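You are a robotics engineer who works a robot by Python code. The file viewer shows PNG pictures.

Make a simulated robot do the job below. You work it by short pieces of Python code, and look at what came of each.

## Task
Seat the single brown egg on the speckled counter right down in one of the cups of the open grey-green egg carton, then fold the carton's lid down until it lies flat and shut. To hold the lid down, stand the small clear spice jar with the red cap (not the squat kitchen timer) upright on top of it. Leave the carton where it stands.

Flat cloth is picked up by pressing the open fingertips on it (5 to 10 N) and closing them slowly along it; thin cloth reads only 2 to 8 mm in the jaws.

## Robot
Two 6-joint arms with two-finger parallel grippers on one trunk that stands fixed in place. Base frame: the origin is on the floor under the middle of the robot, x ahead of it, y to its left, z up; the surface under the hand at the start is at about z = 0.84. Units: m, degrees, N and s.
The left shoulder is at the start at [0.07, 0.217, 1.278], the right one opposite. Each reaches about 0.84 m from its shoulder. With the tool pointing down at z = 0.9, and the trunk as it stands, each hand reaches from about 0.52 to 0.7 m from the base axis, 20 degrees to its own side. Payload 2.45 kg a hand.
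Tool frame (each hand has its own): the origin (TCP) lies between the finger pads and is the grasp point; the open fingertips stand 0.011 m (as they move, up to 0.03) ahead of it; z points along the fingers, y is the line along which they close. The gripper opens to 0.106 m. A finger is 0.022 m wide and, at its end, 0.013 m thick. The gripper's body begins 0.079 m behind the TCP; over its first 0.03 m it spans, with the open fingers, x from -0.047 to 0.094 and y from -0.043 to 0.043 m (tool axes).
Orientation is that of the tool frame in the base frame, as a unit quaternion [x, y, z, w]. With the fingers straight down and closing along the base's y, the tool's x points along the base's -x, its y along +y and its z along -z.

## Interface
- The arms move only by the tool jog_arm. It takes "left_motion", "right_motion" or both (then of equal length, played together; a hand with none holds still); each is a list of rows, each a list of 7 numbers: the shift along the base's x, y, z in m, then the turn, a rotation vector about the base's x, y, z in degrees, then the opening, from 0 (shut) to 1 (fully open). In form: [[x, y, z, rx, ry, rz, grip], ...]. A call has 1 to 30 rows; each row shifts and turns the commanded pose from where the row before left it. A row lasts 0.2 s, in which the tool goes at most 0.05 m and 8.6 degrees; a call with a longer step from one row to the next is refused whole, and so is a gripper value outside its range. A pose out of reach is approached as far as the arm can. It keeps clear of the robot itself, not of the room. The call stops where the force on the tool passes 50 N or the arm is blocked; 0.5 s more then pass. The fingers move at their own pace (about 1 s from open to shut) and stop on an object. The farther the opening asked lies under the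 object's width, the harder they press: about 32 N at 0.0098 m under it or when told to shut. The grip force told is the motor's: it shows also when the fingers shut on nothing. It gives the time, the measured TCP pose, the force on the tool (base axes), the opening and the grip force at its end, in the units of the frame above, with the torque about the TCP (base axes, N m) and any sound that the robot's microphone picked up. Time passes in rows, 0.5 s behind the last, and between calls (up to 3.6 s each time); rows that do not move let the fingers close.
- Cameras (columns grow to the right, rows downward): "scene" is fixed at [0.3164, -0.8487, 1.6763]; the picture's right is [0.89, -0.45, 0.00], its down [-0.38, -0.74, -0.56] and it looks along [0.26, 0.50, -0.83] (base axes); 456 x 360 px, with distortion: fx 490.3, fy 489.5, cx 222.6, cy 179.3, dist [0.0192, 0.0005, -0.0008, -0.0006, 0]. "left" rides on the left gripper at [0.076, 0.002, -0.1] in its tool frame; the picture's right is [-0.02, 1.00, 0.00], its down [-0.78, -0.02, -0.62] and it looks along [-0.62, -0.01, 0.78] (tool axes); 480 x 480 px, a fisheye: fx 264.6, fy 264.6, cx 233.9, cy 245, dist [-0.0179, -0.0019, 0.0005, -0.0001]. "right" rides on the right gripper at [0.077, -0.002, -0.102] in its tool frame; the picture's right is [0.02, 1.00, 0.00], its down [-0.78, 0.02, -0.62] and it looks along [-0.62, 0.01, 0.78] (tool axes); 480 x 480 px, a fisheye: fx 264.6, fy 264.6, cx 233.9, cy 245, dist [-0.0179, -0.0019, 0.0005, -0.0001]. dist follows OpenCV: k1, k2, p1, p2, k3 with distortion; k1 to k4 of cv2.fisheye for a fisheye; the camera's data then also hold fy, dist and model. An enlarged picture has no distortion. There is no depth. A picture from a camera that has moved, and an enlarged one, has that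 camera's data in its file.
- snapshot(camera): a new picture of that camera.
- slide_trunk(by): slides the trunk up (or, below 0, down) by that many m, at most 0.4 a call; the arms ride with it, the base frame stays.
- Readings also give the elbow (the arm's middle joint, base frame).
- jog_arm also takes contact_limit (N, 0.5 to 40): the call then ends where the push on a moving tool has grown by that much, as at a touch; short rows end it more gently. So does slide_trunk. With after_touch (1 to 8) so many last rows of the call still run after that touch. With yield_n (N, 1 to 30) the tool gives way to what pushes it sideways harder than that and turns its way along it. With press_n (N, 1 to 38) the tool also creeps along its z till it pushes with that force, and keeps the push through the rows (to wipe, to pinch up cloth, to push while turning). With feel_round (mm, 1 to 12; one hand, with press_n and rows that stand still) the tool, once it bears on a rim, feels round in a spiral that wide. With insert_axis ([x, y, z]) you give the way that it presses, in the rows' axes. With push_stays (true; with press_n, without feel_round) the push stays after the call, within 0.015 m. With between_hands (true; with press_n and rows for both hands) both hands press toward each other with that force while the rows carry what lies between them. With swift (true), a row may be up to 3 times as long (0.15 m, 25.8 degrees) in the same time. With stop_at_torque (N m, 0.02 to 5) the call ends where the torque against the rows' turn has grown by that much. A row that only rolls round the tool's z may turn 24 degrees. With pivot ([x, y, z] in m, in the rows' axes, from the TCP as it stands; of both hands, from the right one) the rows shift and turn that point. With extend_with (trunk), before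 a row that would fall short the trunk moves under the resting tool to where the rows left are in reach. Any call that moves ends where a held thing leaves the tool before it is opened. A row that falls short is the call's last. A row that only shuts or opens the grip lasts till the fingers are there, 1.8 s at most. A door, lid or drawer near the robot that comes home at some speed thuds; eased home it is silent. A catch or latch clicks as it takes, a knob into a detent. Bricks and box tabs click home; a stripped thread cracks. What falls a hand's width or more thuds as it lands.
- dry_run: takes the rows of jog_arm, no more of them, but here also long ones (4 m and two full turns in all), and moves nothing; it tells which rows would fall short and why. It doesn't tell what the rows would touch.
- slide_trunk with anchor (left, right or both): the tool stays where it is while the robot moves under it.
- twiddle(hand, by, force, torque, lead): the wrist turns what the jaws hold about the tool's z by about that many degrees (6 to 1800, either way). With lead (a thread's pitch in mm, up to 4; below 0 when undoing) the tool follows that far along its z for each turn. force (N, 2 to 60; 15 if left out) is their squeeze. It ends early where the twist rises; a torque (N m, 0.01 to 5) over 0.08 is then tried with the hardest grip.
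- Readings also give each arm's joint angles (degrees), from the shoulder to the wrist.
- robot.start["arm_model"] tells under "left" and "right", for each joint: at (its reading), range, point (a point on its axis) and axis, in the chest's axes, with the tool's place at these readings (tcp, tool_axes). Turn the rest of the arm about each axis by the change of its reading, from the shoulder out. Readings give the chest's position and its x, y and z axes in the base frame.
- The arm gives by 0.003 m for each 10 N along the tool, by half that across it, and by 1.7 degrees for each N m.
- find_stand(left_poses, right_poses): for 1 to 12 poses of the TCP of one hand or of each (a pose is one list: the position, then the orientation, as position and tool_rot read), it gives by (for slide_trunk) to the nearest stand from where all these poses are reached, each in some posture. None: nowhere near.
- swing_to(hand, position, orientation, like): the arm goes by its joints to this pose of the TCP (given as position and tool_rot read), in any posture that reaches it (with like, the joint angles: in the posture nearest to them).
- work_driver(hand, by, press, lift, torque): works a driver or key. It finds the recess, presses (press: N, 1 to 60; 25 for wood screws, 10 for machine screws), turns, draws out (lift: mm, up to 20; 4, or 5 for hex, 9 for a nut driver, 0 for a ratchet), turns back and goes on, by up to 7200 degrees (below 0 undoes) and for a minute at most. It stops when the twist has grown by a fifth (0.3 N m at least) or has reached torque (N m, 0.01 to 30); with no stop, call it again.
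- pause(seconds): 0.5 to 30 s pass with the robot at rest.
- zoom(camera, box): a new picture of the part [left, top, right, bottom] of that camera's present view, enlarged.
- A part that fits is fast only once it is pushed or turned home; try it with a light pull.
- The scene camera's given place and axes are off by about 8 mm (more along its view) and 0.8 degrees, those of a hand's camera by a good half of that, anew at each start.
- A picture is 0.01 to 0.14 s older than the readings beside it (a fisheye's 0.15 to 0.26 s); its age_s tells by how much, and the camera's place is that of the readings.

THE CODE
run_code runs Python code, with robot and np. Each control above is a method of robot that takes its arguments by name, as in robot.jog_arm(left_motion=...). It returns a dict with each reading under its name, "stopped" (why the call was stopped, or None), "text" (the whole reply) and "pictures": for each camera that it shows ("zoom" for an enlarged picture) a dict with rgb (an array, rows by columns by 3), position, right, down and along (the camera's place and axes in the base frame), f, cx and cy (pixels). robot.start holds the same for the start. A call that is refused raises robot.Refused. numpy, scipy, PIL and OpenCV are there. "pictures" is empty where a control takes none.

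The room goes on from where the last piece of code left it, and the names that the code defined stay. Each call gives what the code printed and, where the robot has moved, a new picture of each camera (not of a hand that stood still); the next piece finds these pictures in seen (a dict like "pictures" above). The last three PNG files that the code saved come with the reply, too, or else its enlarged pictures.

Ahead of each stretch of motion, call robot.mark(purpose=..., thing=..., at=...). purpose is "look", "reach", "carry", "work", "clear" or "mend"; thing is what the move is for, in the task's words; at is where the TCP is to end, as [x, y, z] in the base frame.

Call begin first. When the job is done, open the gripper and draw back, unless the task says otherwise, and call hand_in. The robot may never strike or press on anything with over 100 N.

Request:
begin()

```text
The code runs in /workdir/runs/start0.
t: 0.0
left_position: [0.4025, 0.3366, 1.1931]
left_tool_rot: [0.0, 1.0, 0.0, 0.0]
left_wrist_force: [-0.2, -0.2, 0.4]
left_wrist_torque: [-0.02, 0.01, 0.01]
left_gripper_width: 0.1059
left_gripper_force: 0.1
left_joint angles: [0.5, 137.3, 0.0, 116.9, 134.2, -71.0, 18.9]
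left_elbow: [0.0963, 0.4187, 1.4996]
right_position: [0.3973, -0.4552, 1.1917]
right_tool_rot: [0.0, 1.0, 0.001, -0.001]
right_wrist_force: [0.7, -0.2, 0.4]
right_wrist_torque: [0.01, 0.01, 0.01]
right_gripper_width: 0.1059
right_gripper_force: 0.1
right_joint angles: [15.9, 99.1, 0.0, 105.2, 102.9, -102.9, 15.4]
right_elbow: [0.0832, -0.508, 1.3309]
trunk travel left (down, up): [-0.75, 0.19]
chest position: [0.0024, -0.0008, 1.278]
chest axes: [[1.0, 0.0, -0.002], [0.0, 1.0, 0.0005], [0.002, -0.0005, 1.0]]
at 0 s; pictures: scene, right, left
```

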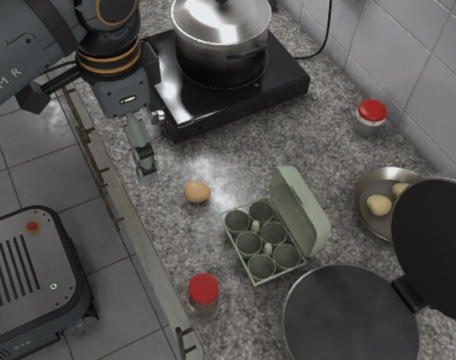

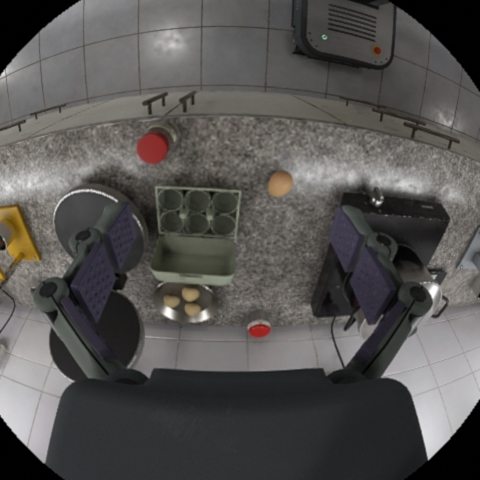

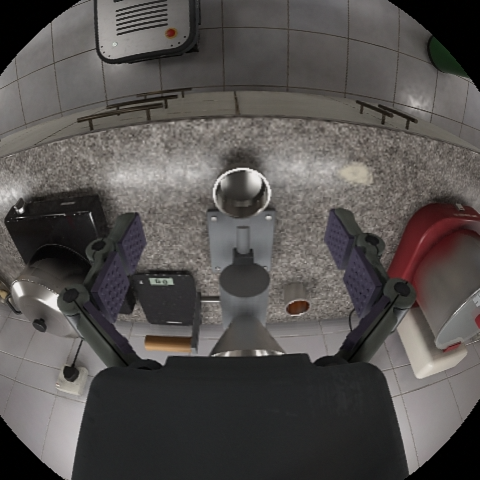

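```python
from PIL import Image
import cv2
S=robot.start
print(S.keys())
for k,p in S['pictures'].items():
    print(k,{a:(b if a!='rgb' else b.shape) for a,b in p.items()})
print(S['arm_model'])
z1=robot.zoom(camera='scene',box=[170,150,350,330])
z2=robot.zoom(camera='right',box=[120,110,320,310])
z3=robot.zoom(camera='scene',box=[330,80,410,160])
for z in (z1,z2,z3):
    print({a:(b if a!='rgb' else b.shape) for a,b in z['pictures']['zoom'].items()})
```

```text
dict_keys(['stopped', 'text', 't', 'left_position', 'left_tool_rot', 'left_wrist_force', 'left_wrist_torque', 'left_gripper_width', 'left_gripper_force', 'left_joint angles', 'left_elbow', 'right_position', 'right_tool_rot', 'right_wrist_force', 'right_wrist_torque', 'right_gripper_width', 'right_gripper_force', 'right_joint angles', 'right_elbow', 'trunk travel left (down, up)', 'chest position', 'chest axes', 'pictures', 'arm_model'])
scene {'position': array([ 0.3164, -0.8487,  1.6763]), 'right': array([ 0.8911, -0.4539,  0.    ]), 'down': array([-0.3754, -0.7371, -0.5619]), 'along': array([ 0.255 ,  0.5007, -0.8272]), 'f': 490.3, 'cx': 222.6, 'cy': 179.3, 'fy': 489.5, 'dist': array([ 0.0192,  0.0005, -0.0008, -0.0006,  0.    ]), 'model': 'radial', 'age_s': 0.037, 'rgb': (360, 456, 3)}
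right {'position': array([ 0.32  , -0.4584,  1.2945]), 'right': array([-0.0203,  0.9998,  0.0017]), 'down': array([0.7836, 0.0149, 0.6211]), 'along': array([ 0.621 ,  0.0139, -0.7837]), 'f': 264.6, 'cx': 233.9, 'cy': 245.0, 'fy': 264.6, 'dist': array([-0.0179, -0.0019,  0.0005, -0.0001]), 'model': 'fisheye', 'age_s': 0.22, 'rgb': (480, 480, 3)}
left {'position': array([0.3259, 0.3391, 1.2934]), 'right': array([2.140e-02, 9.998e-01, 5.000e-04]), 'down': array([ 0.784 , -0.0171,  0.6205]), 'along': array([ 0.6203, -0.0129, -0.7842]), 'f': 264.6, 'cx': 233.9, 'cy': 245.0, 'fy': 264.6, 'dist': array([-0.0179, -0.0019,  0.0005, -0.0001]), 'model': 'fisheye', 'age_s': 0.21, 'rgb': (480, 480, 3)}
{'left': {'at': [0.49, 137.29, 0.0, 116.91, 134.22, -71.0, 18.9], 'range': [[-66.0, 170.0], [-23.0, 147.0], [0.0, 0.0], [2.0, 144.0], [-164.0, 164.0], [-115.0, 55.0], [-172.0, 172.0]], 'point': [[0.0674, 0.1483, 0.0005], [0.0674, 0.2173, 0.0005], [0.0668, 0.2779, 0.066], [0.0947, 0.4193, 0.2194], [0.2003, 0.4055, 0.2055], [0.3965, 0.3382, 0.1347], [0.3967, 0.3381, 0.0797]], 'axis': [[0.0, -1.0, 0.0005], [0.9999, 0.0, 0.0105], [0.0, 0.0, 0.0], [0.0071, 0.7345, -0.6786], [-0.8952, 0.3071, 0.323], [-0.3243, -0.9459, 0.0005], [-0.0024, 0.0014, 1.0]], 'slides': [False, False, False, False, False, False, False], 'tcp': [0.397, 0.3379, -0.0823], 'tool_axes': [[-1.0, 0.0005, -0.0024], [0.0005, 1.0, -0.0014], [0.0024, -0.0014, -1.0]]}, 'right': {'at': [15.85, 99.11, 0.0, 105.15, 102.92, -102.88, 15.35], 'range': [[-66.0, 170.0], [-23.0, 147.0], [0.0, 0.0], [2.0, 144.0], [-164.0, 164.0], [-115.0, 55.0], [-172.0, 172.0]], 'point': [[0.0674, -0.147, 0.0006], [0.0674, -0.216, 0.0007], [0.0636, -0.3042, 0.0143], [0.0829, -0.5099, 0.0543], [0.186, -0.5114, 0.084], [0.392, -0.4548, 0.1335], [0.3921, -0.4549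, 0.0785]], 'axis': [[0.0, -1.0, 0.0005], [-0.9614, -0.0001, -0.2751], [0.0, 0.0, 0.0], [-0.2716, 0.1588, 0.9492], [0.9394, 0.2582, 0.2256], [0.2647, -0.9643, 0.0015], [0.0031, -0.0007, -1.0]], 'slides': [False, False, False, False, False, False, False], 'tcp': [0.3926, -0.455, -0.0835], 'tool_axes': [[-1.0, 0.0001, -0.0031], [0.0001, 1.0, -0.0007], [0.0031, -0.0007, -1.0]]}}
{'position': array([ 0.3164, -0.8487,  1.6763]), 'right': array([ 0.8911, -0.4539,  0.    ]), 'down': array([-0.3754, -0.7371, -0.5619]), 'along': array([ 0.255 ,  0.5007, -0.8272]), 'f': 979.0, 'cx': 153.4, 'cy': 58.4, 'age_s': 0.037, 'rgb': (360, 456, 3)}
{'position': array([ 0.32  , -0.4584,  1.2945]), 'right': array([-0.0203,  0.9998,  0.0017]), 'down': array([0.7836, 0.0149, 0.6211]), 'along': array([ 0.621 ,  0.0139, -0.7837]), 'f': 539.4, 'cx': 277.4, 'cy': 331.5, 'age_s': 0.22, 'rgb': (480, 480, 3)}
{'position': array([ 0.3164, -0.8487,  1.6763]), 'right': array([ 0.8911, -0.4539,  0.    ]), 'down': array([-0.3754, -0.7371, -0.5619]), 'along': array([ 0.255 ,  0.5007, -0.8272]), 'f': 2203.3, 'cx': -433.1, 'cy': 445.9, 'age_s': 0.037, 'rgb': (360, 456, 3)}
at 0 s; pictures: 002_zoom.png, 003_zoom.png, 004_zoom.png
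```

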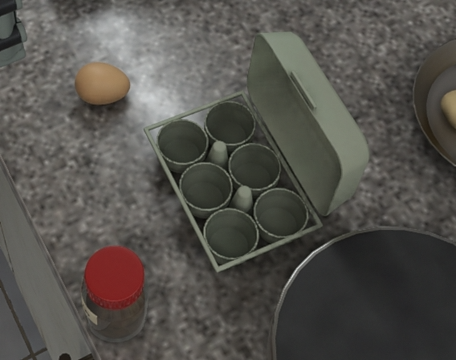

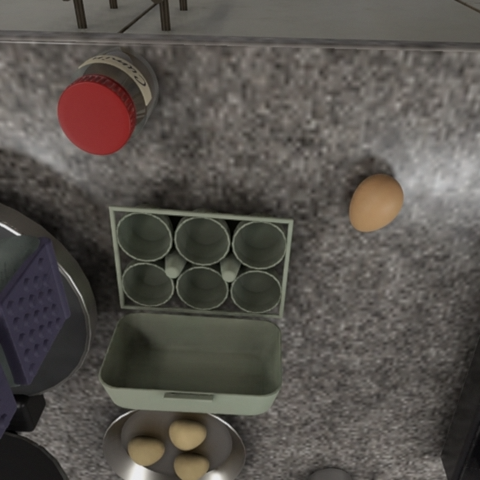

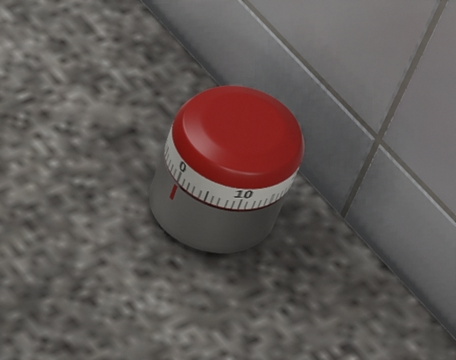

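```python
def Z(cam,box,name=None,scale=2):
    p=robot.zoom(camera=cam,box=box)['pictures']['zoom']
    if name:
        im=Image.fromarray(p['rgb']); im=im.resize((im.width*scale,im.height*scale),Image.BICUBIC); im.save(name)
    p=dict(p); p['scale']=scale
    return p
def ray(p,u,v):
    s=p.get('scale',1)
    u=(u+0.5)/s-0.5; v=(v+0.5)/s-0.5
    if 'dist' in p and p.get('model')=='fisheye':
        K=np.array([[p['f'],0,p['cx']],[0,p['fy'],p['cy']],[0,0,1.]])
        x,y=cv2.fisheye.undistortPoints(np.array([[[u,v]]],float),K,np.array(p['dist'],float))[0,0]
    elif 'dist' in p:
        K=np.array([[p['f'],0,p['cx']],[0,p['fy'],p['cy']],[0,0,1.]])
        x,y=cv2.undistortPoints(np.array([[[u,v]]],float),K,np.array(p['dist'],float))[0,0]
    else:
        x=(u-p['cx'])/p['f']; y=(v-p['cy'])/p['f']
    d=x*np.array(p['right'])+y*np.array(p['down'])+np.array(p['along'])
    return np.array(p['position']),d/np.linalg.norm(d)
def proj(p,X):
    X=np.atleast_2d(X)-np.array(p['position'])
    c=np.stack([X@p['right'],X@p['down'],X@p['along']],1)
    if 'dist' in p:
        K=np.array([[p['f'],0,p['cx']],[0,p['fy'],p['cy']],[0,0,1.]])
        if p['model']=='fisheye':
            uv=cv2.fisheye.projectPoints(c[None],np.zeros(3),np.zeros(3),K,np.array(p['dist'],float))[0][0]
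        else:
            uv=cv2.projectPoints(c,np.zeros(3),np.zeros(3),K,np.array(p['dist'],float))[0][:,0]
    else:
        uv=c[:,:2]/c[:,2:]*p['f']+[p['cx'],p['cy']]
    s=p.get('scale',1)
    return (uv+0.5)*s-0.5
def onz(p,u,v,z):
    o,d=ray(p,u,v); return o+d*(z-o[2])/d[2]
def tri(*obs):
    A=np.zeros((3,3));b=np.zeros(3);R=[]
    for p,u,v in obs:
        o,d=ray(p,u,v);M=np.eye(3)-np.outer(d,d);A+=M;b+=M@o;R.append((o,M))
    X=np.linalg.solve(A,b)
    return X,[float(np.linalg.norm(M@(X-o))) for o,M in R]
np.set_printoptions(precision=4,suppress=True)
sc=Z('scene',[210,155,340,295],'a.png')
rc=Z('right',[135,175,255,295],'b.png')
```

```text
at 0 s; pictures: a.png, b.png
```

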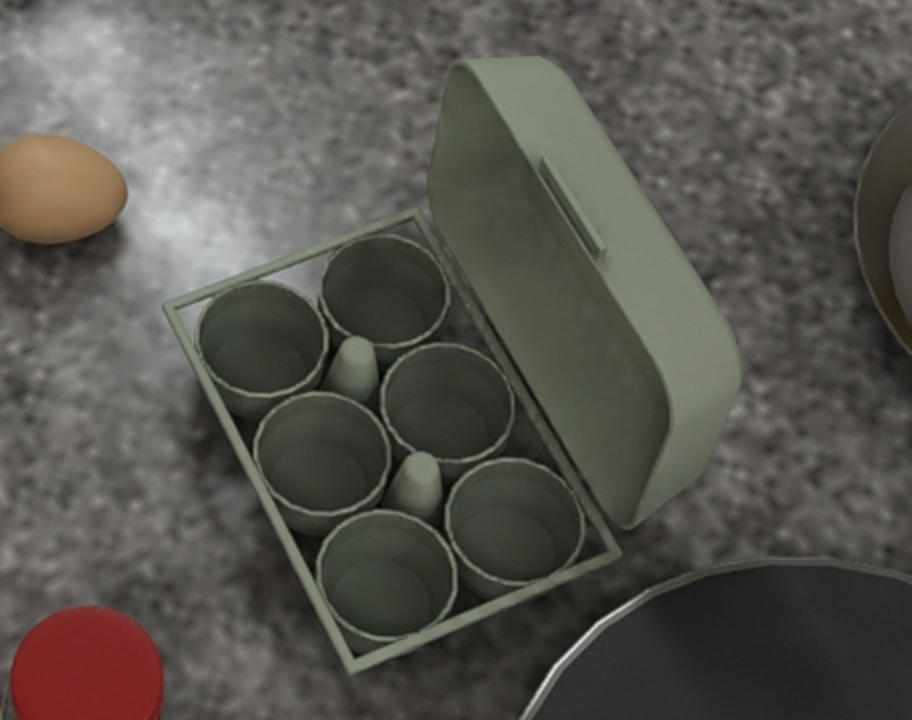

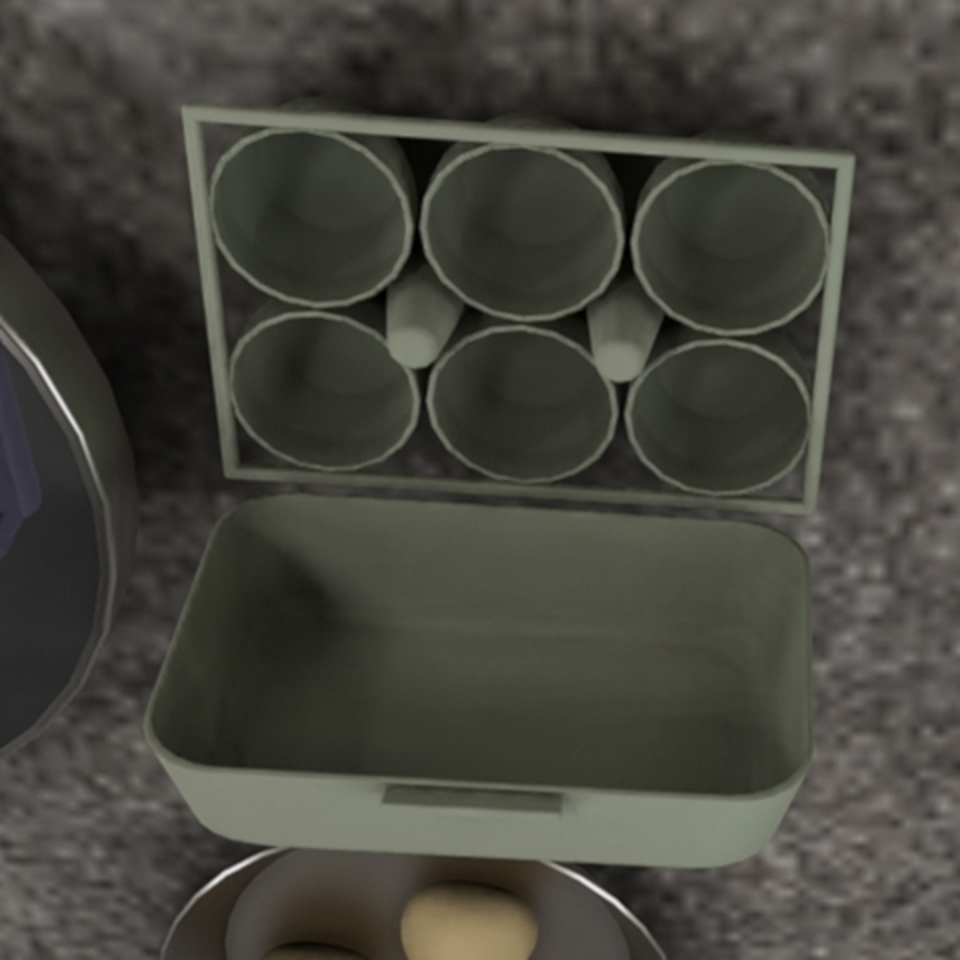

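```python
pts={'FR(-y,front)':((352,672),(183,107)),'FL':((163,305),(855,156)),'BL':((415,209),(815,513)),'BR':((622,553),(225,477)),
'post+':((357,347),(619,361)),'post-':((421,464),(412,347)),
'cupF-':((386,575),(311,216)),'cupF0':((322,454),(523,231)),'cupF+':((262,339),(731,246)),
'cupB-':((515,523),(324,390)),'cupB0':((448,404),(523,404)),'cupB+':((385,291),(719,416)),
'tab+':((545,158),(562,795)),'tab-':((603,252),(386,787))}
for k,(a,b) in pts.items():
    print(k,*tri((sc,*a),(rc,*b)))
se=Z('scene',[170,170,225,215],'a.png')
re=Z('right',[255,158,305,208],'b.png')
```

```text
FR(-y,front) [ 0.5109 -0.5902  0.8907] [0.002908629492106797, 0.002908629492106997]
FL [ 0.5151 -0.4423  0.9006] [0.0027341357675154474, 0.0027341357675154266]
BL [ 0.6142 -0.4482  0.9005] [0.0017435808651707352, 0.001743580865170738]
BR [ 0.6106 -0.5958  0.8938] [0.0017569921908685547, 0.0017569921908684727]
post+ [ 0.5636 -0.4943  0.9114] [0.0013958712473990148, 0.0013958712473990653]
post- [ 0.5622 -0.542   0.9084] [0.0017605946632591907, 0.0017605946632590528]
cupF- [ 0.5374 -0.5654  0.8912] [0.0026166302124539654, 0.0026166302124542742]
cupF0 [ 0.5391 -0.5169  0.8937] [0.002516031401817102, 0.0025160314018169232]
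cupF+ [ 0.5404 -0.4692  0.8973] [0.002125544508389028, 0.0021255445083890536]
cupB- [ 0.5857 -0.5687  0.8908] [0.0021907825765634203, 0.0021907825765634264]
cupB0 [ 0.5872 -0.52    0.8936] [0.002004230584946794, 0.0020042305849469477]
cupB+ [ 0.5884 -0.4719  0.8967] [0.0013659027645790568, 0.0013659027645790698]
tab+ [ 0.6227 -0.5015  0.9953] [0.0012329731300054201, 0.001232973130005107]
tab- [ 0.6212 -0.5394  0.9944] [0.0006709579443187991, 0.000670957944318705]
at 0 s; pictures: a.png, b.png
```

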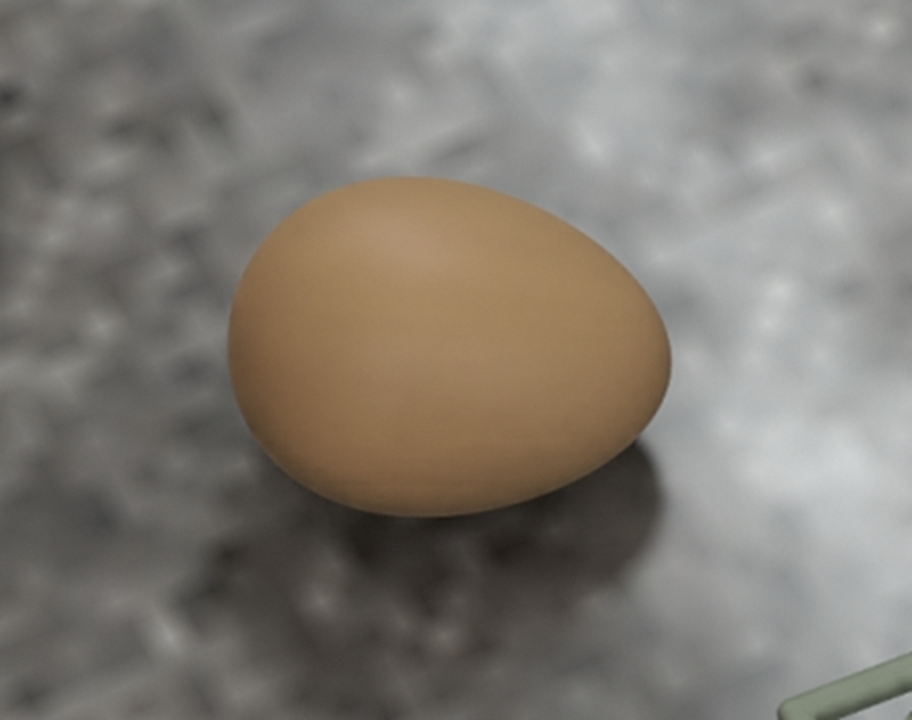

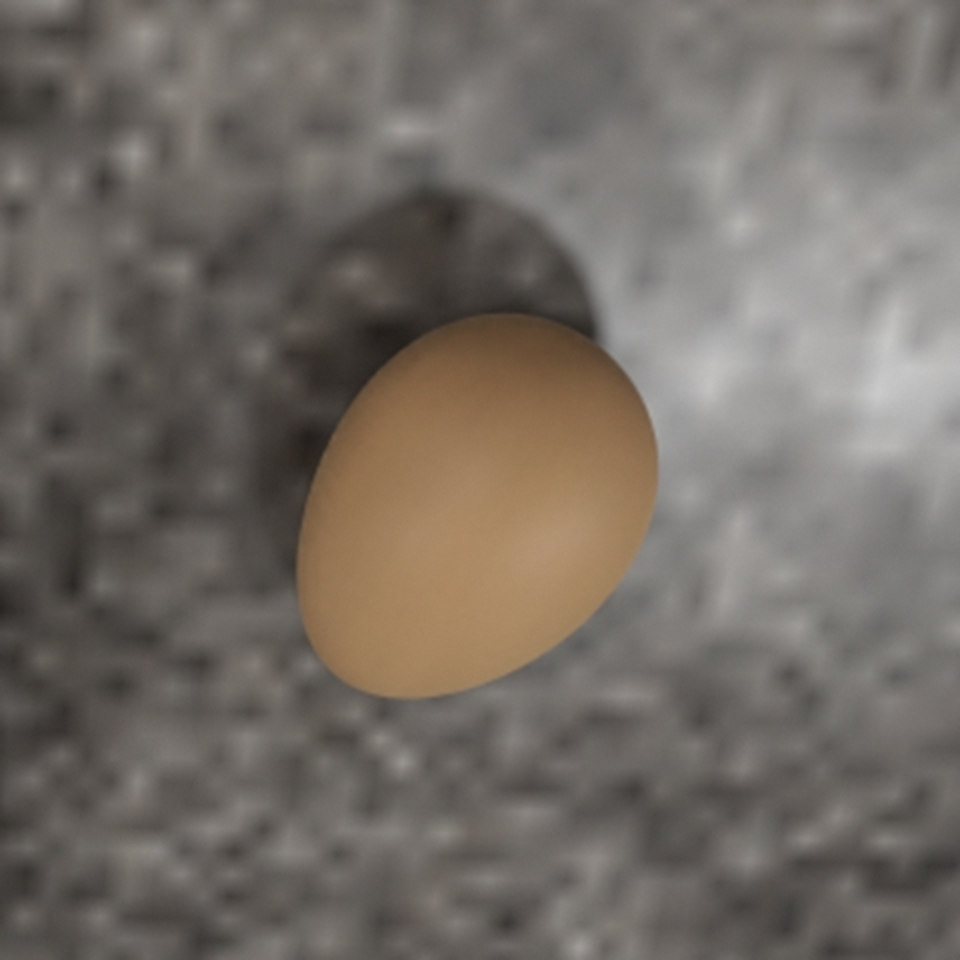

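```python
sj=Z('scene',[165,262,245,330],'c.png')
rj=Z('right',[125,110,190,175],'d.png')
sw=Z('scene',[256,160,456,360],'e.png')
```

```text
at 0 s; pictures: c.png, d.png, e.png
```

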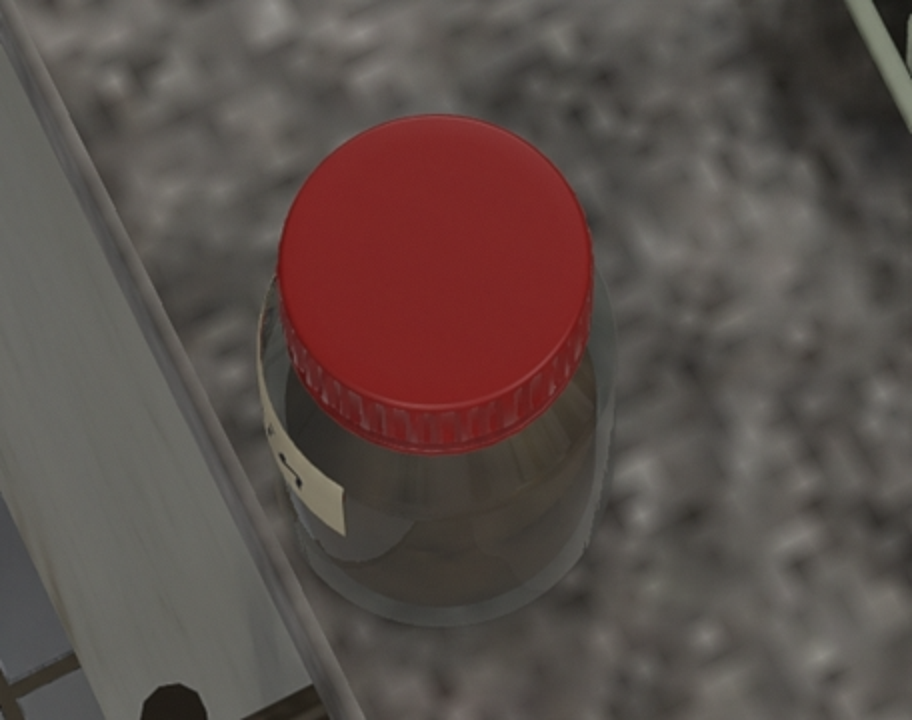

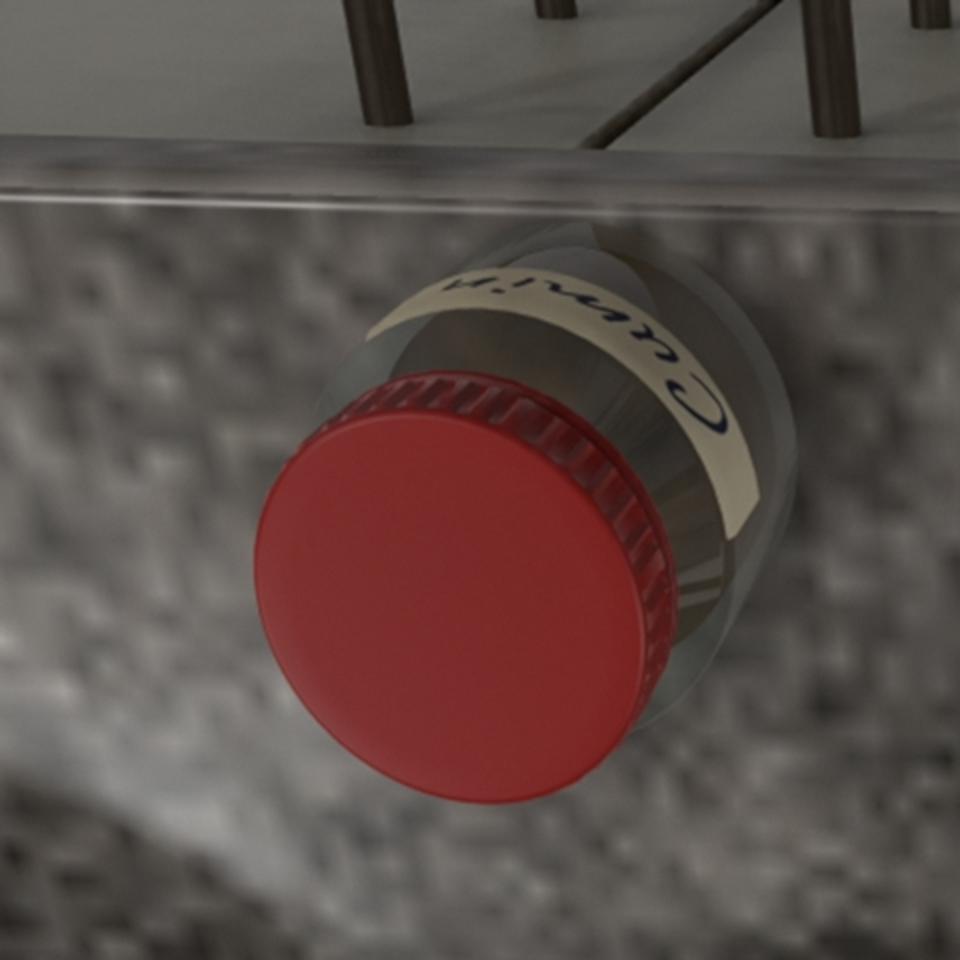

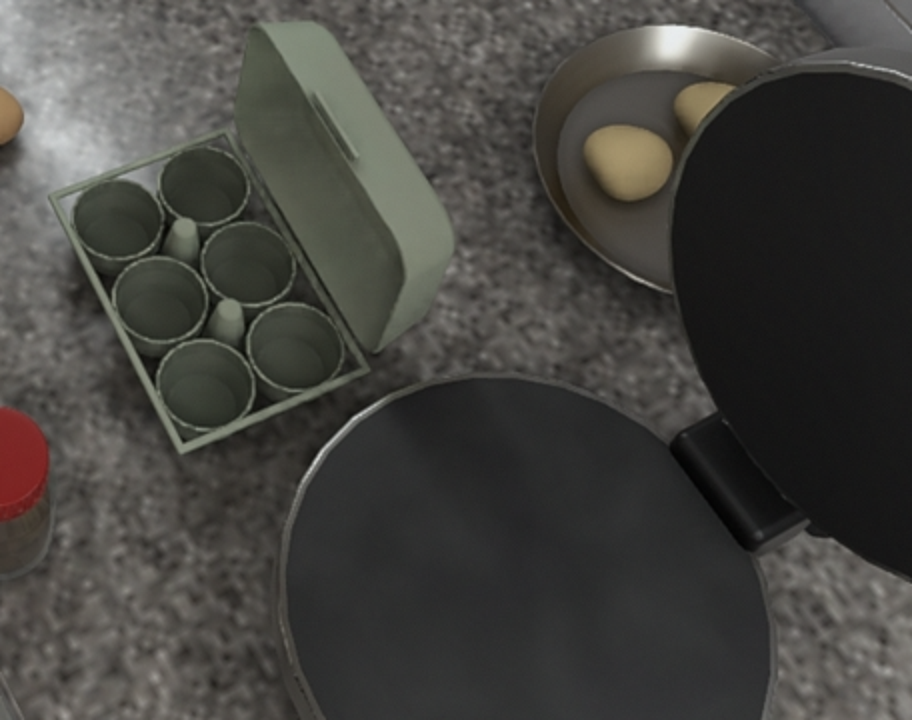

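```python
print('egg',tri((se,448,347),(re,478,506)))
print('jar top',tri((sj,435,260),(rj,449,607)))
def ortho(p,z,x0=0.38,x1=0.95,y0=-0.80,y1=-0.2,res=0.001):
    xs=np.arange(x1,x0,-res); ys=np.arange(y1,y0,-res)
    X,Y=np.meshgrid(xs,ys,indexing='ij')
    P=np.stack([X.ravel(),Y.ravel(),np.full(X.size,z)],1)
    q=dict(p);q['scale']=1
    uv=proj(q,P).astype(np.float32).reshape(X.shape+(2,))
    behind=((P-p['position'])@p['along']<0.01).reshape(X.shape); uv[behind]=-10
    return cv2.remap(p['rgb'],uv[...,0],uv[...,1],cv2.INTER_CUBIC),uv
s0=Z('scene',[110,70,400,360],scale=1); r0=Z('right',[120,110,340,330],scale=1)
a,_=ortho(s0,0.84); b,_=ortho(r0,0.84)
Image.fromarray(np.hstack([a,b])).save('a.png')
```

```text
egg (array([ 0.5036, -0.3759,  0.8921]), [0.0020938334081230005, 0.002093833408123078])
jar top (array([ 0.4251, -0.5721,  0.9437]), [0.003018283324274338, 0.0030182833242741475])
at 0 s; pictures: a.png
```

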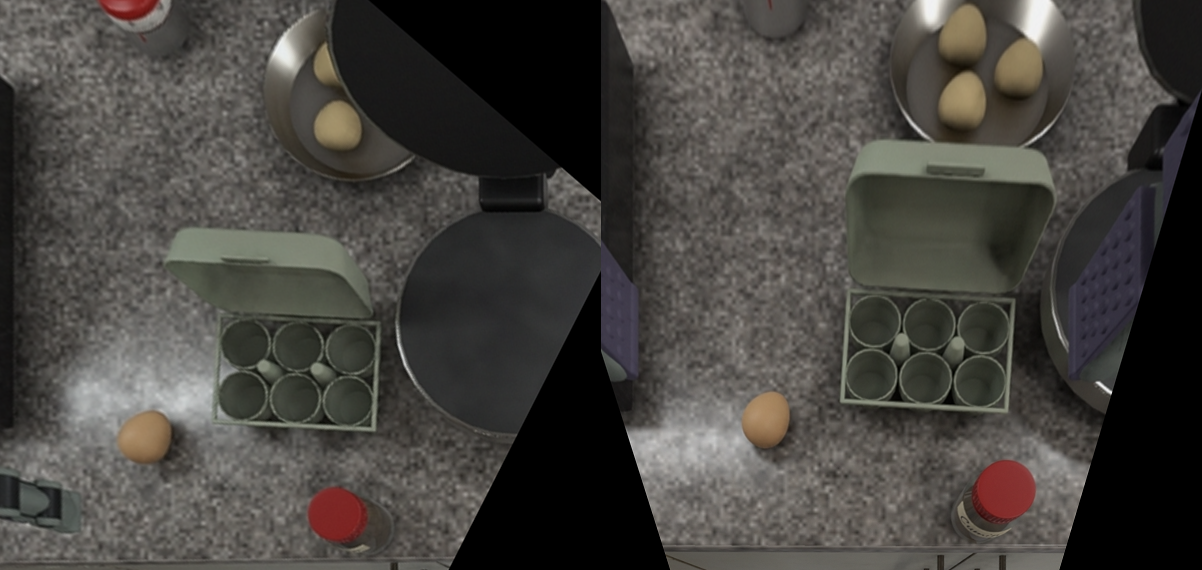

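```python
from scipy.spatial.transform import Rotation as Rot
from scipy.optimize import least_squares
def hp(im):
    g=cv2.cvtColor(im,cv2.COLOR_RGB2GRAY).astype(np.float32); g=cv2.GaussianBlur(g,(0,0),1.0); return g-cv2.GaussianBlur(g,(0,0),5)
def match(p,q,z=0.84,w=18,sr=30,step=20,thr=0.7,**kw):
    a,ua=ortho(p,z,**kw); b,ub=ortho(q,z,**kw); A=hp(a);B=hp(b); out=[]
    for i in range(w+2,A.shape[0]-w-2,step):
        for j in range(w+2,A.shape[1]-w-2,step):
            T=A[i-w:i+w+1,j-w:j+w+1]
            if a[i-w:i+w+1,j-w:j+w+1].max(2).min()==0 or np.median(abs(T))<2: continue
            i0=max(0,i-w-sr);j0=max(0,j-w-sr)
            r=cv2.matchTemplate(B[i0:i+w+sr+1,j0:j+w+sr+1],T,cv2.TM_CCOEFF_NORMED)
            k=np.unravel_index(r.argmax(),r.shape)
            if r.max()<thr or min(k)==0 or k[0]==r.shape[0]-1 or k[1]==r.shape[1]-1: continue
            di=0.5*(r[k[0]-1,k[1]]-r[k[0]+1,k[1]])/(r[k[0]-1,k[1]]+r[k[0]+1,k[1]]-2*r[k]); dj=0.5*(r[k[0],k[1]-1]-r[k[0],k[1]+1])/(r[k[0],k[1]-1]+r[k[0],k[1]+1]-2*r[k])
            ii=i0+k[0]+w+di; jj=j0+k[1]+w+dj
            uvb=[cv2.getRectSubPix(ub[...,c].copy(),(1,1),(float(jj),float(ii)))[0,0] for c in (0,1)]
            out.append([*ua[i,j],*uvb,ii-i,jj-j,r.max(),i,j])
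    return np.array(out)
m=match(s0,r0); print(len(m)); print(m[::4])
```

```text
278
[[315.7224  21.7906 387.2143 430.7793 -17.895   16.4466   0.7749  40.
   20.    ]
 [340.0587  49.7967 335.5458 430.008  -17.427   15.1111   0.9215  40.
  100.    ]
 [387.1247 103.9598 243.2475 428.7773 -16.9534  14.8965   0.9784  40.
  240.    ]
 [331.0175  53.5072 337.3999 421.5354 -17.0285  15.0073   0.9908  60.
  100.    ]
 [356.9494  83.8765 283.9565 420.8486 -16.8549  14.6538   0.9184  60.
  180.    ]
 [303.796   35.6773 379.9152 413.4145 -17.0361  15.2336   0.9716  80.
   40.    ]
 [328.1454  64.7059 325.7396 412.5754 -16.5711  14.8161   0.9761  80.
  120.    ]
 [354.3391  95.9333 271.2356 411.796  -16.2521  14.5594   0.961   80.
  200.    ]
 [300.6212  46.3871 368.9308 404.1312 -16.5246  14.9376   0.9723 100.
   60.    ]
 [325.1931  76.2173 313.6526 403.3102 -16.1761  14.6072   0.9737 100.
  140.    ]
 [351.6531 108.3397 258.0479 402.4898 -15.8389  14.4427   0.9701 100.
  220.    ]
 [395.3889 161.4348 166.0612 407.249  -28.7957  27.0194   0.7085 100.
  340.    ]
 [297.3598  57.3893 357.3702 394.5286 -16.0875  14.8549   0.99   120.
   80.    ]
 [322.1571  88.0546 301.1193 393.7315 -15.8596  14.3759   0.9755 120.
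  160.    ]
 [348.8881 121.1111 244.411  392.8171 -15.3966  14.2543   0.9719 120.
  240.    ]
 [270.7526  39.3906 402.2598 385.4433 -16.0075  15.5741   0.7264 140.
   20.    ]
 [294.0081  68.6958 345.4479 384.6086 -15.757   14.6398   0.979  140.
  100.    ]
 [319.034  100.232  288.0391 383.6892 -15.35    14.2484   0.9808 140.
  180.    ]
 [346.0405 134.2639 230.1846 382.8424 -15.1033  14.1508   0.7699 140.
  260.    ]
 [261.5145  43.0062 405.4206 375.4624 -15.8869  15.6081   0.7765 160.
   20.    ]
 [284.5388  72.582  347.6485 374.527  -15.504   14.5436   0.9502 160.
  100.    ]
 [309.3244 104.4204 289.1949 373.5579 -15.0732  14.0896   0.9922 160.
  180.    ]
 [252.1925  46.6546 408.6943 365.1278 -15.825   15.6409   0.7588 180.
   20.    ]
 [274.9802  76.5048 349.8925 364.0445 -15.2346  14.5063   0.9605 180.
  100.    ]
 [299.5197 108.6498 290.3998 363.0314 -14.7966  13.9256   0.9889 180.
  180.    ]
 [248.2688  57.664  397.5982 353.9718 -15.3587  14.835    0.9669 200.
   40.    ]
 [271.2321  88.3504 337.1898 352.9113 -14.9058  14.1766   0.9899 200.
  120.    ]
 [295.9865 121.4304 276.2753 351.8202 -14.4123  13.8359   0.9736 200.
  200.    ]
 [238.7145  61.4472 400.8593 342.7377 -15.2124  14.8728   0.9762 220.
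   40.    ]
 [261.4276  92.4236 339.2926 341.6205 -14.7405  14.1526   0.9875 220.
  120.    ]
 [285.9213 125.8284 277.2408 340.577  -14.4108  13.6907   0.7237 220.
  200.    ]
 [240.0911  80.6101 373.0008 330.4532 -14.8153  14.3987   0.9744 240.
   80.    ]
 [263.4079 113.0775 310.095  329.3097 -14.3858  13.5965   0.7316 240.
  160.    ]
 [235.8277  92.573  359.9678 317.9314 -14.5386  14.1064   0.9741 260.
  100.    ]
 [214.8424  80.7553 395.4335 305.8865 -14.7265  14.4284   0.9686 280.
   60.    ]
 [237.1878 113.2342 329.941  304.5202 -14.1162  13.6329   0.9813 280.
  140.    ]
 [210.2188  92.7225 382.301  292.3134 -14.509   14.1761   0.9658 300.
   80.    ]
 [232.7134 126.1511 315.2698 290.7615 -13.7231  13.4376   0.9738 300.
  160.    ]
 [189.585   80.9007 419.7497 279.1548 -14.629   14.5608   0.8982 320.
   40.    ]
 [210.9582 113.391  351.4849 277.6817 -14.0516  13.7053   0.984  320.
  120.    ]
 [234.0499 148.4935 282.8653 276.1899 -13.4591  12.8482   0.8787 320.
  200.    ]
 [184.6009  92.8719 406.5824 264.4182 -14.5101  14.3023   0.9539 340.
   60.    ]
 [206.0949 126.3125 336.8062 262.735  -13.7464  13.3372   0.9683 340.
  140.    ]
 [235.4555 171.992  234.6657 268.0029 -23.1298  28.2033   0.8384 340.
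  240.    ]
 [174.3257  96.9888 410.5834 249.3632 -14.5104  14.3118   0.9374 360.
   60.    ]
 [195.5226 130.7595 339.2689 247.6229 -13.7792  13.2616   0.8892 360.
  140.    ]
 [163.9508 101.1456 414.7872 233.6584 -14.5909  14.2888   0.8409 380.
   60.    ]
 [148.5732  97.1398 437.9342 217.542  -14.6989  14.4399   0.9017 400.
   40.    ]
 [226.9469 228.3069 209.1254 220.2438 -22.5787 -24.7733   0.7613 400.
  320.    ]
 [196.7889 202.1128 215.5195 200.6313 -19.7286  27.9516   0.8582 420.
  260.    ]
 [248.9318 291.6393  73.8867 190.2572 -11.0053  10.8568   0.798  420.
  420.    ]
 [185.2566 207.3553 217.3463 182.3147 -19.5756  25.6559   0.8543 440.
  260.    ]
 [229.6888 285.6709  90.3142 171.4456 -10.5615  10.5842   0.7363 440.
  400.    ]
 [146.1794 163.0083 332.5398 159.0757 -13.2635  13.4133   0.729  460.
  160.    ]
 [167.8806 202.3031 252.0298 157.0659 -12.7834  11.5648   0.9537 460.
  240.    ]
 [191.5122 245.0932 169.9231 154.5855 -11.8679  10.7596   0.965  460.
  320.    ]
 [217.3437 291.8667  86.7004 152.0524 -10.9277  10.4552   0.7182 460.
  400.    ]
 [124.8302 149.1727 377.6949 140.1774 -13.9235  13.0036   0.7426 480.
  120.    ]
 [150.6853 197.3034 273.6253 137.2476 -13.075   11.6601   0.9813 480.
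  220.    ]
 [173.428  239.6402 189.4679 134.5234 -12.0588  10.8273   0.9785 480.
  300.    ]
 [218.4754 323.4982  39.8351 129.8331 -10.4145  10.1539   0.8162 480.
  440.    ]
 [123.4091 172.7067 339.2442 117.605  -13.7029  12.2431   0.971  500.
  160.    ]
 [144.368  212.8498 253.4441 114.8937 -12.8242  11.204    0.9813 500.
  240.    ]
 [205.612  330.1519  34.5193 107.8184 -10.4723  10.0348   0.8806 500.
  440.    ]
 [111.8435 177.6328 342.3026  95.0373 -13.8694  12.1838   0.9881 520.
  160.    ]
 [132.4173 218.2104 254.2153  92.0313 -12.8765  11.0199   0.9917 520.
  240.    ]
 [192.5897 336.8878  29.5373  84.5852 -10.5642   9.3624   0.8872 520.
  440.    ]
 [ 95.3707 172.8856 368.2732  71.8735 -14.2226  12.265    0.9802 540.
  140.    ]
 [115.1265 213.0444 277.7193  68.8119 -13.3303  11.1609   0.9784 540.
  220.    ]
 [136.6602 256.817  186.232   65.895  -12.5764  10.2548   0.8957 540.
  300.    ]]
at 0 s; pictures: none, as the robot has not moved
```

```python
def corr(p,par=None):
    par=CAL if par is None else par
    is_scene=np.allclose(p['position'],S['pictures']['scene']['position'])
    c=par[:6] if is_scene else par[6:12]
    R=np.stack([p['right'],p['down'],p['along']],1); U,_,Vt=np.linalg.svd(R); R=U@Vt
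    R2=R@Rot.from_rotvec(c[3:]).as_matrix()
    q=dict(p); q['position']=p['position']+R@c[:3]; q['right'],q['down'],q['along']=R2.T
    return q
def rays(p,uv):
    s=p.get('scale',1); uv=(np.atleast_2d(uv)+0.5)/s-0.5
    x=(uv[:,0]-p['cx'])/p['f']; y=(uv[:,1]-p['cy'])/p['f']
    d=x[:,None]*p['right']+y[:,None]*p['down']+p['along']; return d/np.linalg.norm(d,axis=1)[:,None]
def onzs(p,uv,z):
    d=rays(p,uv); return p['position']+d*((z-p['position'][2])/d[:,2])[:,None]
PAIRS=[(s0,r0,m[m[:,6]>0.95])]
sig=np.array([.005,.005,.008]+[np.radians(.5)]*3+[.003]*3+[np.radians(.3)]*3+[0.003])
def resid(par):
    r=[par/sig]
    for p,q,mm in PAIRS:
        d=onzs(corr(p,par),mm[:,:2],0.84+par[12])-onzs(corr(q,par),mm[:,2:4],0.84+par[12])
        r.append(d[:,:2].ravel()/0.0003)
    return np.concatenate(r)
sol=least_squares(resid,np.zeros(13),x_scale=sig,loss='soft_l1'); CAL=sol.x
print(CAL,CAL/sig,np.std(sol.fun[13:]))
for k,(a,b) in pts.items():
    print(k,*tri((corr(sc),*a),(corr(rc),*b)))
print('egg',tri((corr(se),448,347),(corr(re),478,506)))
print('jar top',tri((corr(sj),435,260),(corr(rj),449,607)))
```

```text
[-0.0023  0.0021  0.003  -0.0014  0.0177  0.0004 -0.      0.0015 -0.0004
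  0.0057  0.0051 -0.0005 -0.0005] [-0.4617  0.411   0.3724 -0.1601  2.0228  0.0482 -0.0165  0.5143 -0.1338
  1.0929  0.9791 -0.1008 -0.1534] 0.1503501719467351
FR(-y,front) [ 0.5222 -0.5935  0.8713] [0.00016658189236914194, 0.0001665818923689239]
FL [ 0.5315 -0.4376  0.8702] [0.00023813895856681229, 0.0002381389585669321]
BL [ 0.635  -0.4442  0.8718] [0.000676965392704089, 0.0006769653927039897]
BR [ 0.626  -0.5993  0.8735] [0.0001983417092311916, 0.00019834170923120682]
post+ [ 0.5799 -0.4934  0.8868] [0.0005282766533221926, 0.000528276653322136]
post- [ 0.5768 -0.5435  0.8868] [0.00041071949500069325, 0.0004107194950007949]
cupF- [ 0.5504 -0.5678  0.87  ] [0.00010632420435008967, 0.00010632420434969081]
cupF0 [ 0.5537 -0.5172  0.8694] [4.1028895595893366e-05, 4.1028895595784356e-05]
cupF+ [ 0.5569 -0.4666  0.8695] [0.0001731537414669308, 0.00017315374146704946]
cupB- [ 0.6008 -0.5712  0.8692] [2.3083235076354174e-05, 2.3083235076442665e-05]
cupB0 [ 0.6039 -0.5203  0.8693] [5.74461350872525e-05, 5.744613508693591e-05]
cupB+ [ 0.607  -0.4695  0.8692] [0.0002888499597018075, 0.0002888499597017485]
tab+ [ 0.6393 -0.5016  0.9777] [0.0014998213669539012, 0.0014998213669540697]
tab- [ 0.6365 -0.5411  0.9783] [0.0012085124722105677, 0.001208512472210132]
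egg (array([ 0.5227, -0.3639,  0.852 ]), [0.00031553972709137305, 0.0003155397270913885])
jar top (array([ 0.433 , -0.575 ,  0.9282]), [0.0006503130650671819, 0.0006503130650670297])
at 0 s; pictures: none, as the robot has not moved
```

```python
def eggmask(p):
    im=cv2.GaussianBlur(p['rgb'],(0,0),0.8).astype(float)
    v=(im[...,0]-im[...,2])/(im.sum(2)/3+10)
    mk=((v>0.28)&(im[...,1]>im[...,2]*1.12)&(im[...,0]>im[...,1]*1.1)).astype(np.uint8)
    n,l,st,ce=cv2.connectedComponentsWithStats(mk)
    k=1+st[1:,4].argmax(); c=max(cv2.findContours((l==k).astype(np.uint8),cv2.RETR_EXTERNAL,cv2.CHAIN_APPROX_NONE)[0],key=len)[:,0].astype(float)
    return c,ce[k]
def one(p): q=dict(p); q['scale']=1; return q
se2=Z('scene',[150,150,250,230],scale=1); re2=Z('right',[235,138,325,228],scale=1)
for p in (se,se2,z1['pictures']['zoom'],re,re2,z2['pictures']['zoom']):
    c,ce=eggmask(p); print(p['f'],p['cx'],p['cy'],ce,onz(corr(one(p)),*ce,0.862))
```

```text
3912.4 428.2 73.9 [219.8493 174.6928] [ 0.5194 -0.3696  0.862 ]
2201.0 329.2 131.6 [211.8144 188.362 ] [ 0.5193 -0.3695  0.862 ]
979.0 153.4 58.4 [100.784   84.0164] [ 0.5188 -0.3698  0.862 ]
1790.6 -89.5 680.8 [235.8216 252.7036] [ 0.5179 -0.367   0.862 ]
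1244.1 -1.2 559.6 [224.5037 262.0065] [ 0.5178 -0.3671  0.862 ]
539.4 277.4 331.5 [174.3071 445.3329] [ 0.8397 -0.5697  0.862 ]
at 0 s; pictures: 014_zoom.png, 015_zoom.png
```

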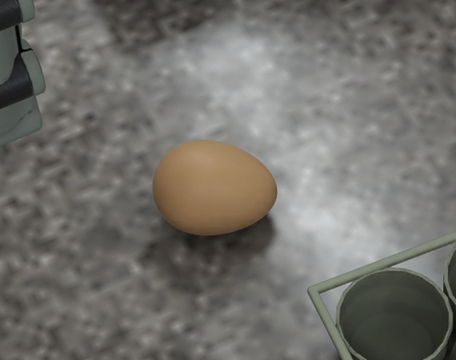

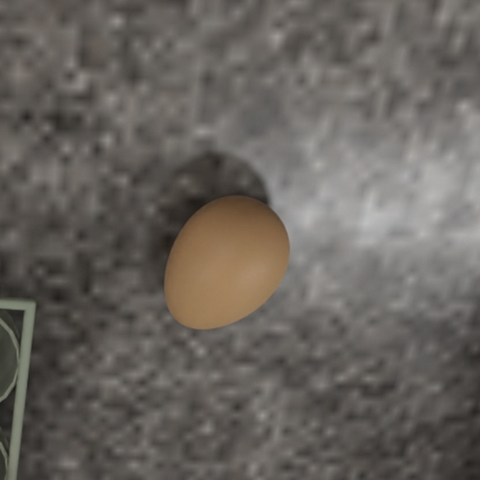

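```python
def eggmask(p,near=None):
    im=cv2.GaussianBlur(p['rgb'],(0,0),0.8).astype(float)
    v=(im[...,0]-im[...,2])/(im.sum(2)/3+10)
    mk=((v>0.28)&(im[...,1]>im[...,2]*1.12)&(im[...,0]>im[...,1]*1.1)).astype(np.uint8)
    n,l,st,ce=cv2.connectedComponentsWithStats(mk)
    k=1+st[1:,4].argmax()
    if near is not None:
        u,v=proj(corr(one(p)),near)[0]; k=l[int(v),int(u)]
    c=max(cv2.findContours((l==k).astype(np.uint8),cv2.RETR_EXTERNAL,cv2.CHAIN_APPROX_NONE)[0],key=len)[:,0].astype(float)
    return c,ce[k]
E0=np.array([.518,-.368,.862])
for p in (s0,r0,z2['pictures']['zoom'],S['pictures']['scene'],S['pictures']['right']):
    c,ce=eggmask(p,E0); print(p['f'],p['cx'],p['cy'],ce,onz(corr(one(p)),*ce,0.862))
a,_=ortho(corr(s0),0.8395); b,_=ortho(corr(r0),0.8395)
Image.fromarray(np.hstack([a,b])).save('a.png')
for p,q in ((se2,re2),(se2,s0),(re2,r0),(one(re),r0)):
    mm=match(corr(p),corr(q),0.8395,sr=8,thr=0.85); print(len(mm),np.median(mm[:,4:6],0) if len(mm) else None)
```

```text
608.1 187.8 135.4 [155.0303 151.5476] [ 0.5185 -0.3701  0.862 ]
485.6 249.6 300.7 [337.0749 184.2377] [ 0.5175 -0.3677  0.862 ]
539.4 277.4 331.5 [374.5537 202.2053] [ 0.5176 -0.3677  0.862 ]
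490.3 222.6 179.3 [196.0647 192.1384] [ 0.5185 -0.3697  0.862 ]
264.6 233.9 245.0 [279.3738 183.4258] [ 0.5176 -0.3691  0.862 ]
6 [ 0.1685 -0.6547]
55 [ 0.278  -0.4457]
53 [0.1193 0.1976]
22 [0.1348 0.2361]
at 0 s; pictures: a.png
```

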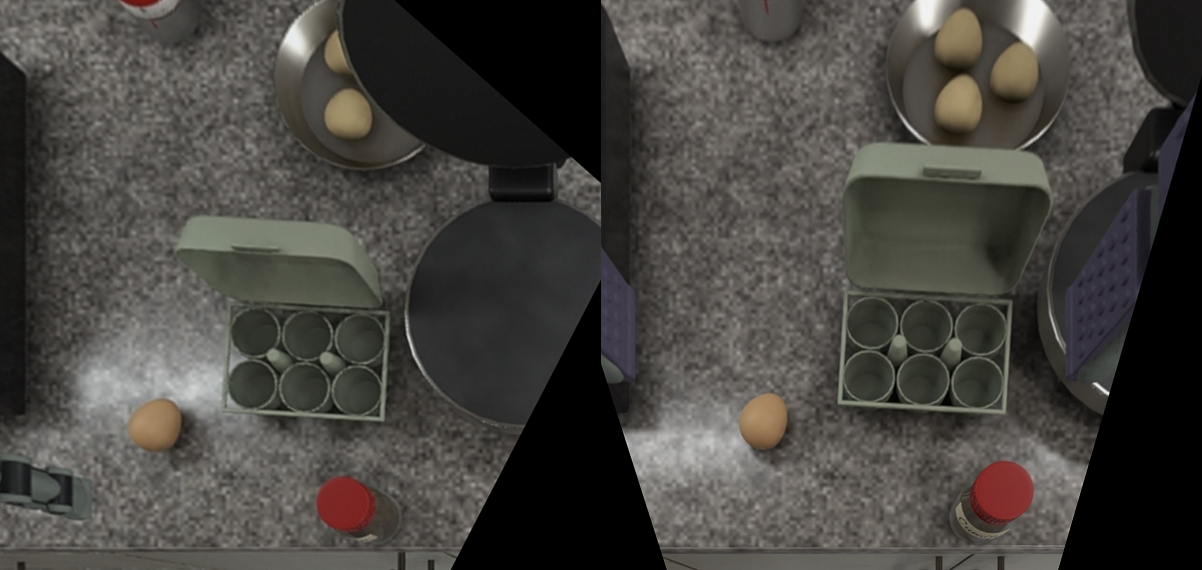

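```python
def Zat(cam,X,half,name=None,scale=1,base=None):
    b=base if base is not None else (seen[cam] if 'seen' in globals() and seen and cam in seen else S['pictures'][cam])
    u,v=proj(corr(one(b)),np.array(X,float))[0]; H,W=b['rgb'].shape[:2]; hx=half*W/H
    u=min(max(u,hx),W-hx); v=min(max(v,half),H-half)
    return Z(cam,[int(u-hx),int(v-half),int(u+hx),int(v+half)],name,scale)
PAIRS=[]; SZ={}
for c in [(0.47,-0.34),(0.47,-0.47),(0.62,-0.32),(0.78,-0.36),(0.47,-0.67),(0.75,-0.52)]:
    p=Zat('scene',(*c,.84),40,base=S['pictures']['scene']); q=Zat('right',(*c,.84),40,base=S['pictures']['right']); SZ[c]=p
    mm=match(corr(p),corr(q),0.8395,sr=5,thr=0.93,step=15,x0=c[0]-.08,x1=c[0]+.08,y0=c[1]-.08,y1=c[1]+.08)
    print(c,len(mm),np.median(mm[:,4:6],0) if len(mm) else None)
    if len(mm): PAIRS.append((p,q,mm))
sol=least_squares(resid,CAL,x_scale=sig,loss='soft_l1'); CAL=sol.x
print(CAL/sig,np.std(sol.fun[13:]))
for k,(a,b) in pts.items():
    print(k,*tri((corr(sc),*a),(corr(rc),*b)))
print('jar top',tri((corr(sj),435,260),(corr(rj),449,607)))
def eggpts(e):
    c=e[:3];yaw,pit,a,b,k=e[3:]
    ax=np.array([np.cos(yaw)*np.cos(pit),np.sin(yaw)*np.cos(pit),np.sin(pit)]);u=np.array([-np.sin(yaw),np.cos(yaw),0]);w=np.cross(ax,u)
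    t,ph=np.meshgrid(np.linspace(0,np.pi,70),np.linspace(0,2*np.pi,90));t=t.ravel();ph=ph.ravel()
    r=b*np.sin(t)*(1-k*np.cos(t))
    return c+np.outer(a*np.cos(t),ax)+np.outer(r*np.cos(ph),u)+np.outer(r*np.sin(ph),w)
D=np.stack([np.cos(np.arange(36)*np.pi/18),np.sin(np.arange(36)*np.pi/18)])
def fitegg(views,e0):
    obs=[(corr(one(p)),(eggmask(p,e0[:3])[0]@D).max(0)+0.3) for p in views]
    f=lambda e:np.concatenate([(proj(p,eggpts(e))@D).max(0)-o for p,o in obs])
    s=least_squares(f,e0,x_scale=[.001]*3+[.05,.05,.001,.001,.03],diff_step=None); return s.x,np.std(s.fun)
EG,err=fitegg([se,re],np.array([*E0,-.5,0,.028,.021,.1])); print(EG,np.degrees(EG[3:5]),err)
Image.fromarray(seen['scene']['rgb'] if 'seen' in globals() and seen else S['pictures']['scene']['rgb']).resize((912,720)).save('a.png')
fl=Z('right',[20,190,200,390],'b.png'); fr=Z('right',[280,190,460,390],'c.png')
```

```text
(0.47, -0.34) 20 [ 0.1774 -0.5029]
(0.47, -0.47) 33 [ 0.1273 -0.5179]
(0.62, -0.32) 49 [ 0.1149 -0.658 ]
(0.78, -0.36) 65 [-0.0705 -0.748 ]
(0.47, -0.67) 2 [ 0.264  -0.0708]
(0.75, -0.52) 0 None
[-0.6796  0.3796  0.3323 -0.0385  2.1402 -0.0728 -0.0619  0.5918 -0.0809
  0.9551  1.249  -0.0276 -0.1641] 0.16722634205854287
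FR(-y,front) [ 0.5226 -0.5927  0.872 ] [0.000188043552432137, 0.00018804355243205877]
FL [ 0.5316 -0.437   0.8713] [0.00017415510578380067, 0.0001741551057838756]
BL [ 0.6352 -0.4436  0.8728] [0.0005289115800171438, 0.0005289115800170365]
BR [ 0.6263 -0.5985  0.8741] [0.0003091151403814984, 0.0003091151403813038]
post+ [ 0.5801 -0.4927  0.8877] [0.0006245706329264209, 0.0006245706329265357]
post- [ 0.5771 -0.5428  0.8876] [0.000493064132218335, 0.0004930641322183839]
cupF- [ 0.5508 -0.5671  0.8708] [0.0001585020399772957, 0.0001585020399772638]
cupF0 [ 0.554  -0.5165  0.8703] [0.00010675062003853754, 0.00010675062003871138]
cupF+ [ 0.5571 -0.466   0.8705] [0.00025246982997941816, 0.0002524698299793545]
cupB- [ 0.6011 -0.5704  0.8699] [7.189016163742175e-05, 7.189016163750075e-05]
cupB0 [ 0.6042 -0.5196  0.8701] [5.042322575861277e-05, 5.0423225758757556e-05]
cupB+ [ 0.6072 -0.4689  0.8702] [0.0004091255699882959, 0.00040912556998832426]
tab+ [ 0.6393 -0.501   0.9786] [0.0016776594144798458, 0.0016776594144795808]
tab- [ 0.6366 -0.5404  0.9791] [0.001372561102871696, 0.001372561102871808]
jar top (array([ 0.4332, -0.5743,  0.9289]), [0.0005803408149728661, 0.0005803408149728563])
[ 0.5219 -0.3665  0.858  -0.4986 -0.1151  0.0274  0.0209  0.1519] [-28.5681  -6.5925] 0.40879399766043245
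at 0 s; pictures: a.png, b.png, c.png
```

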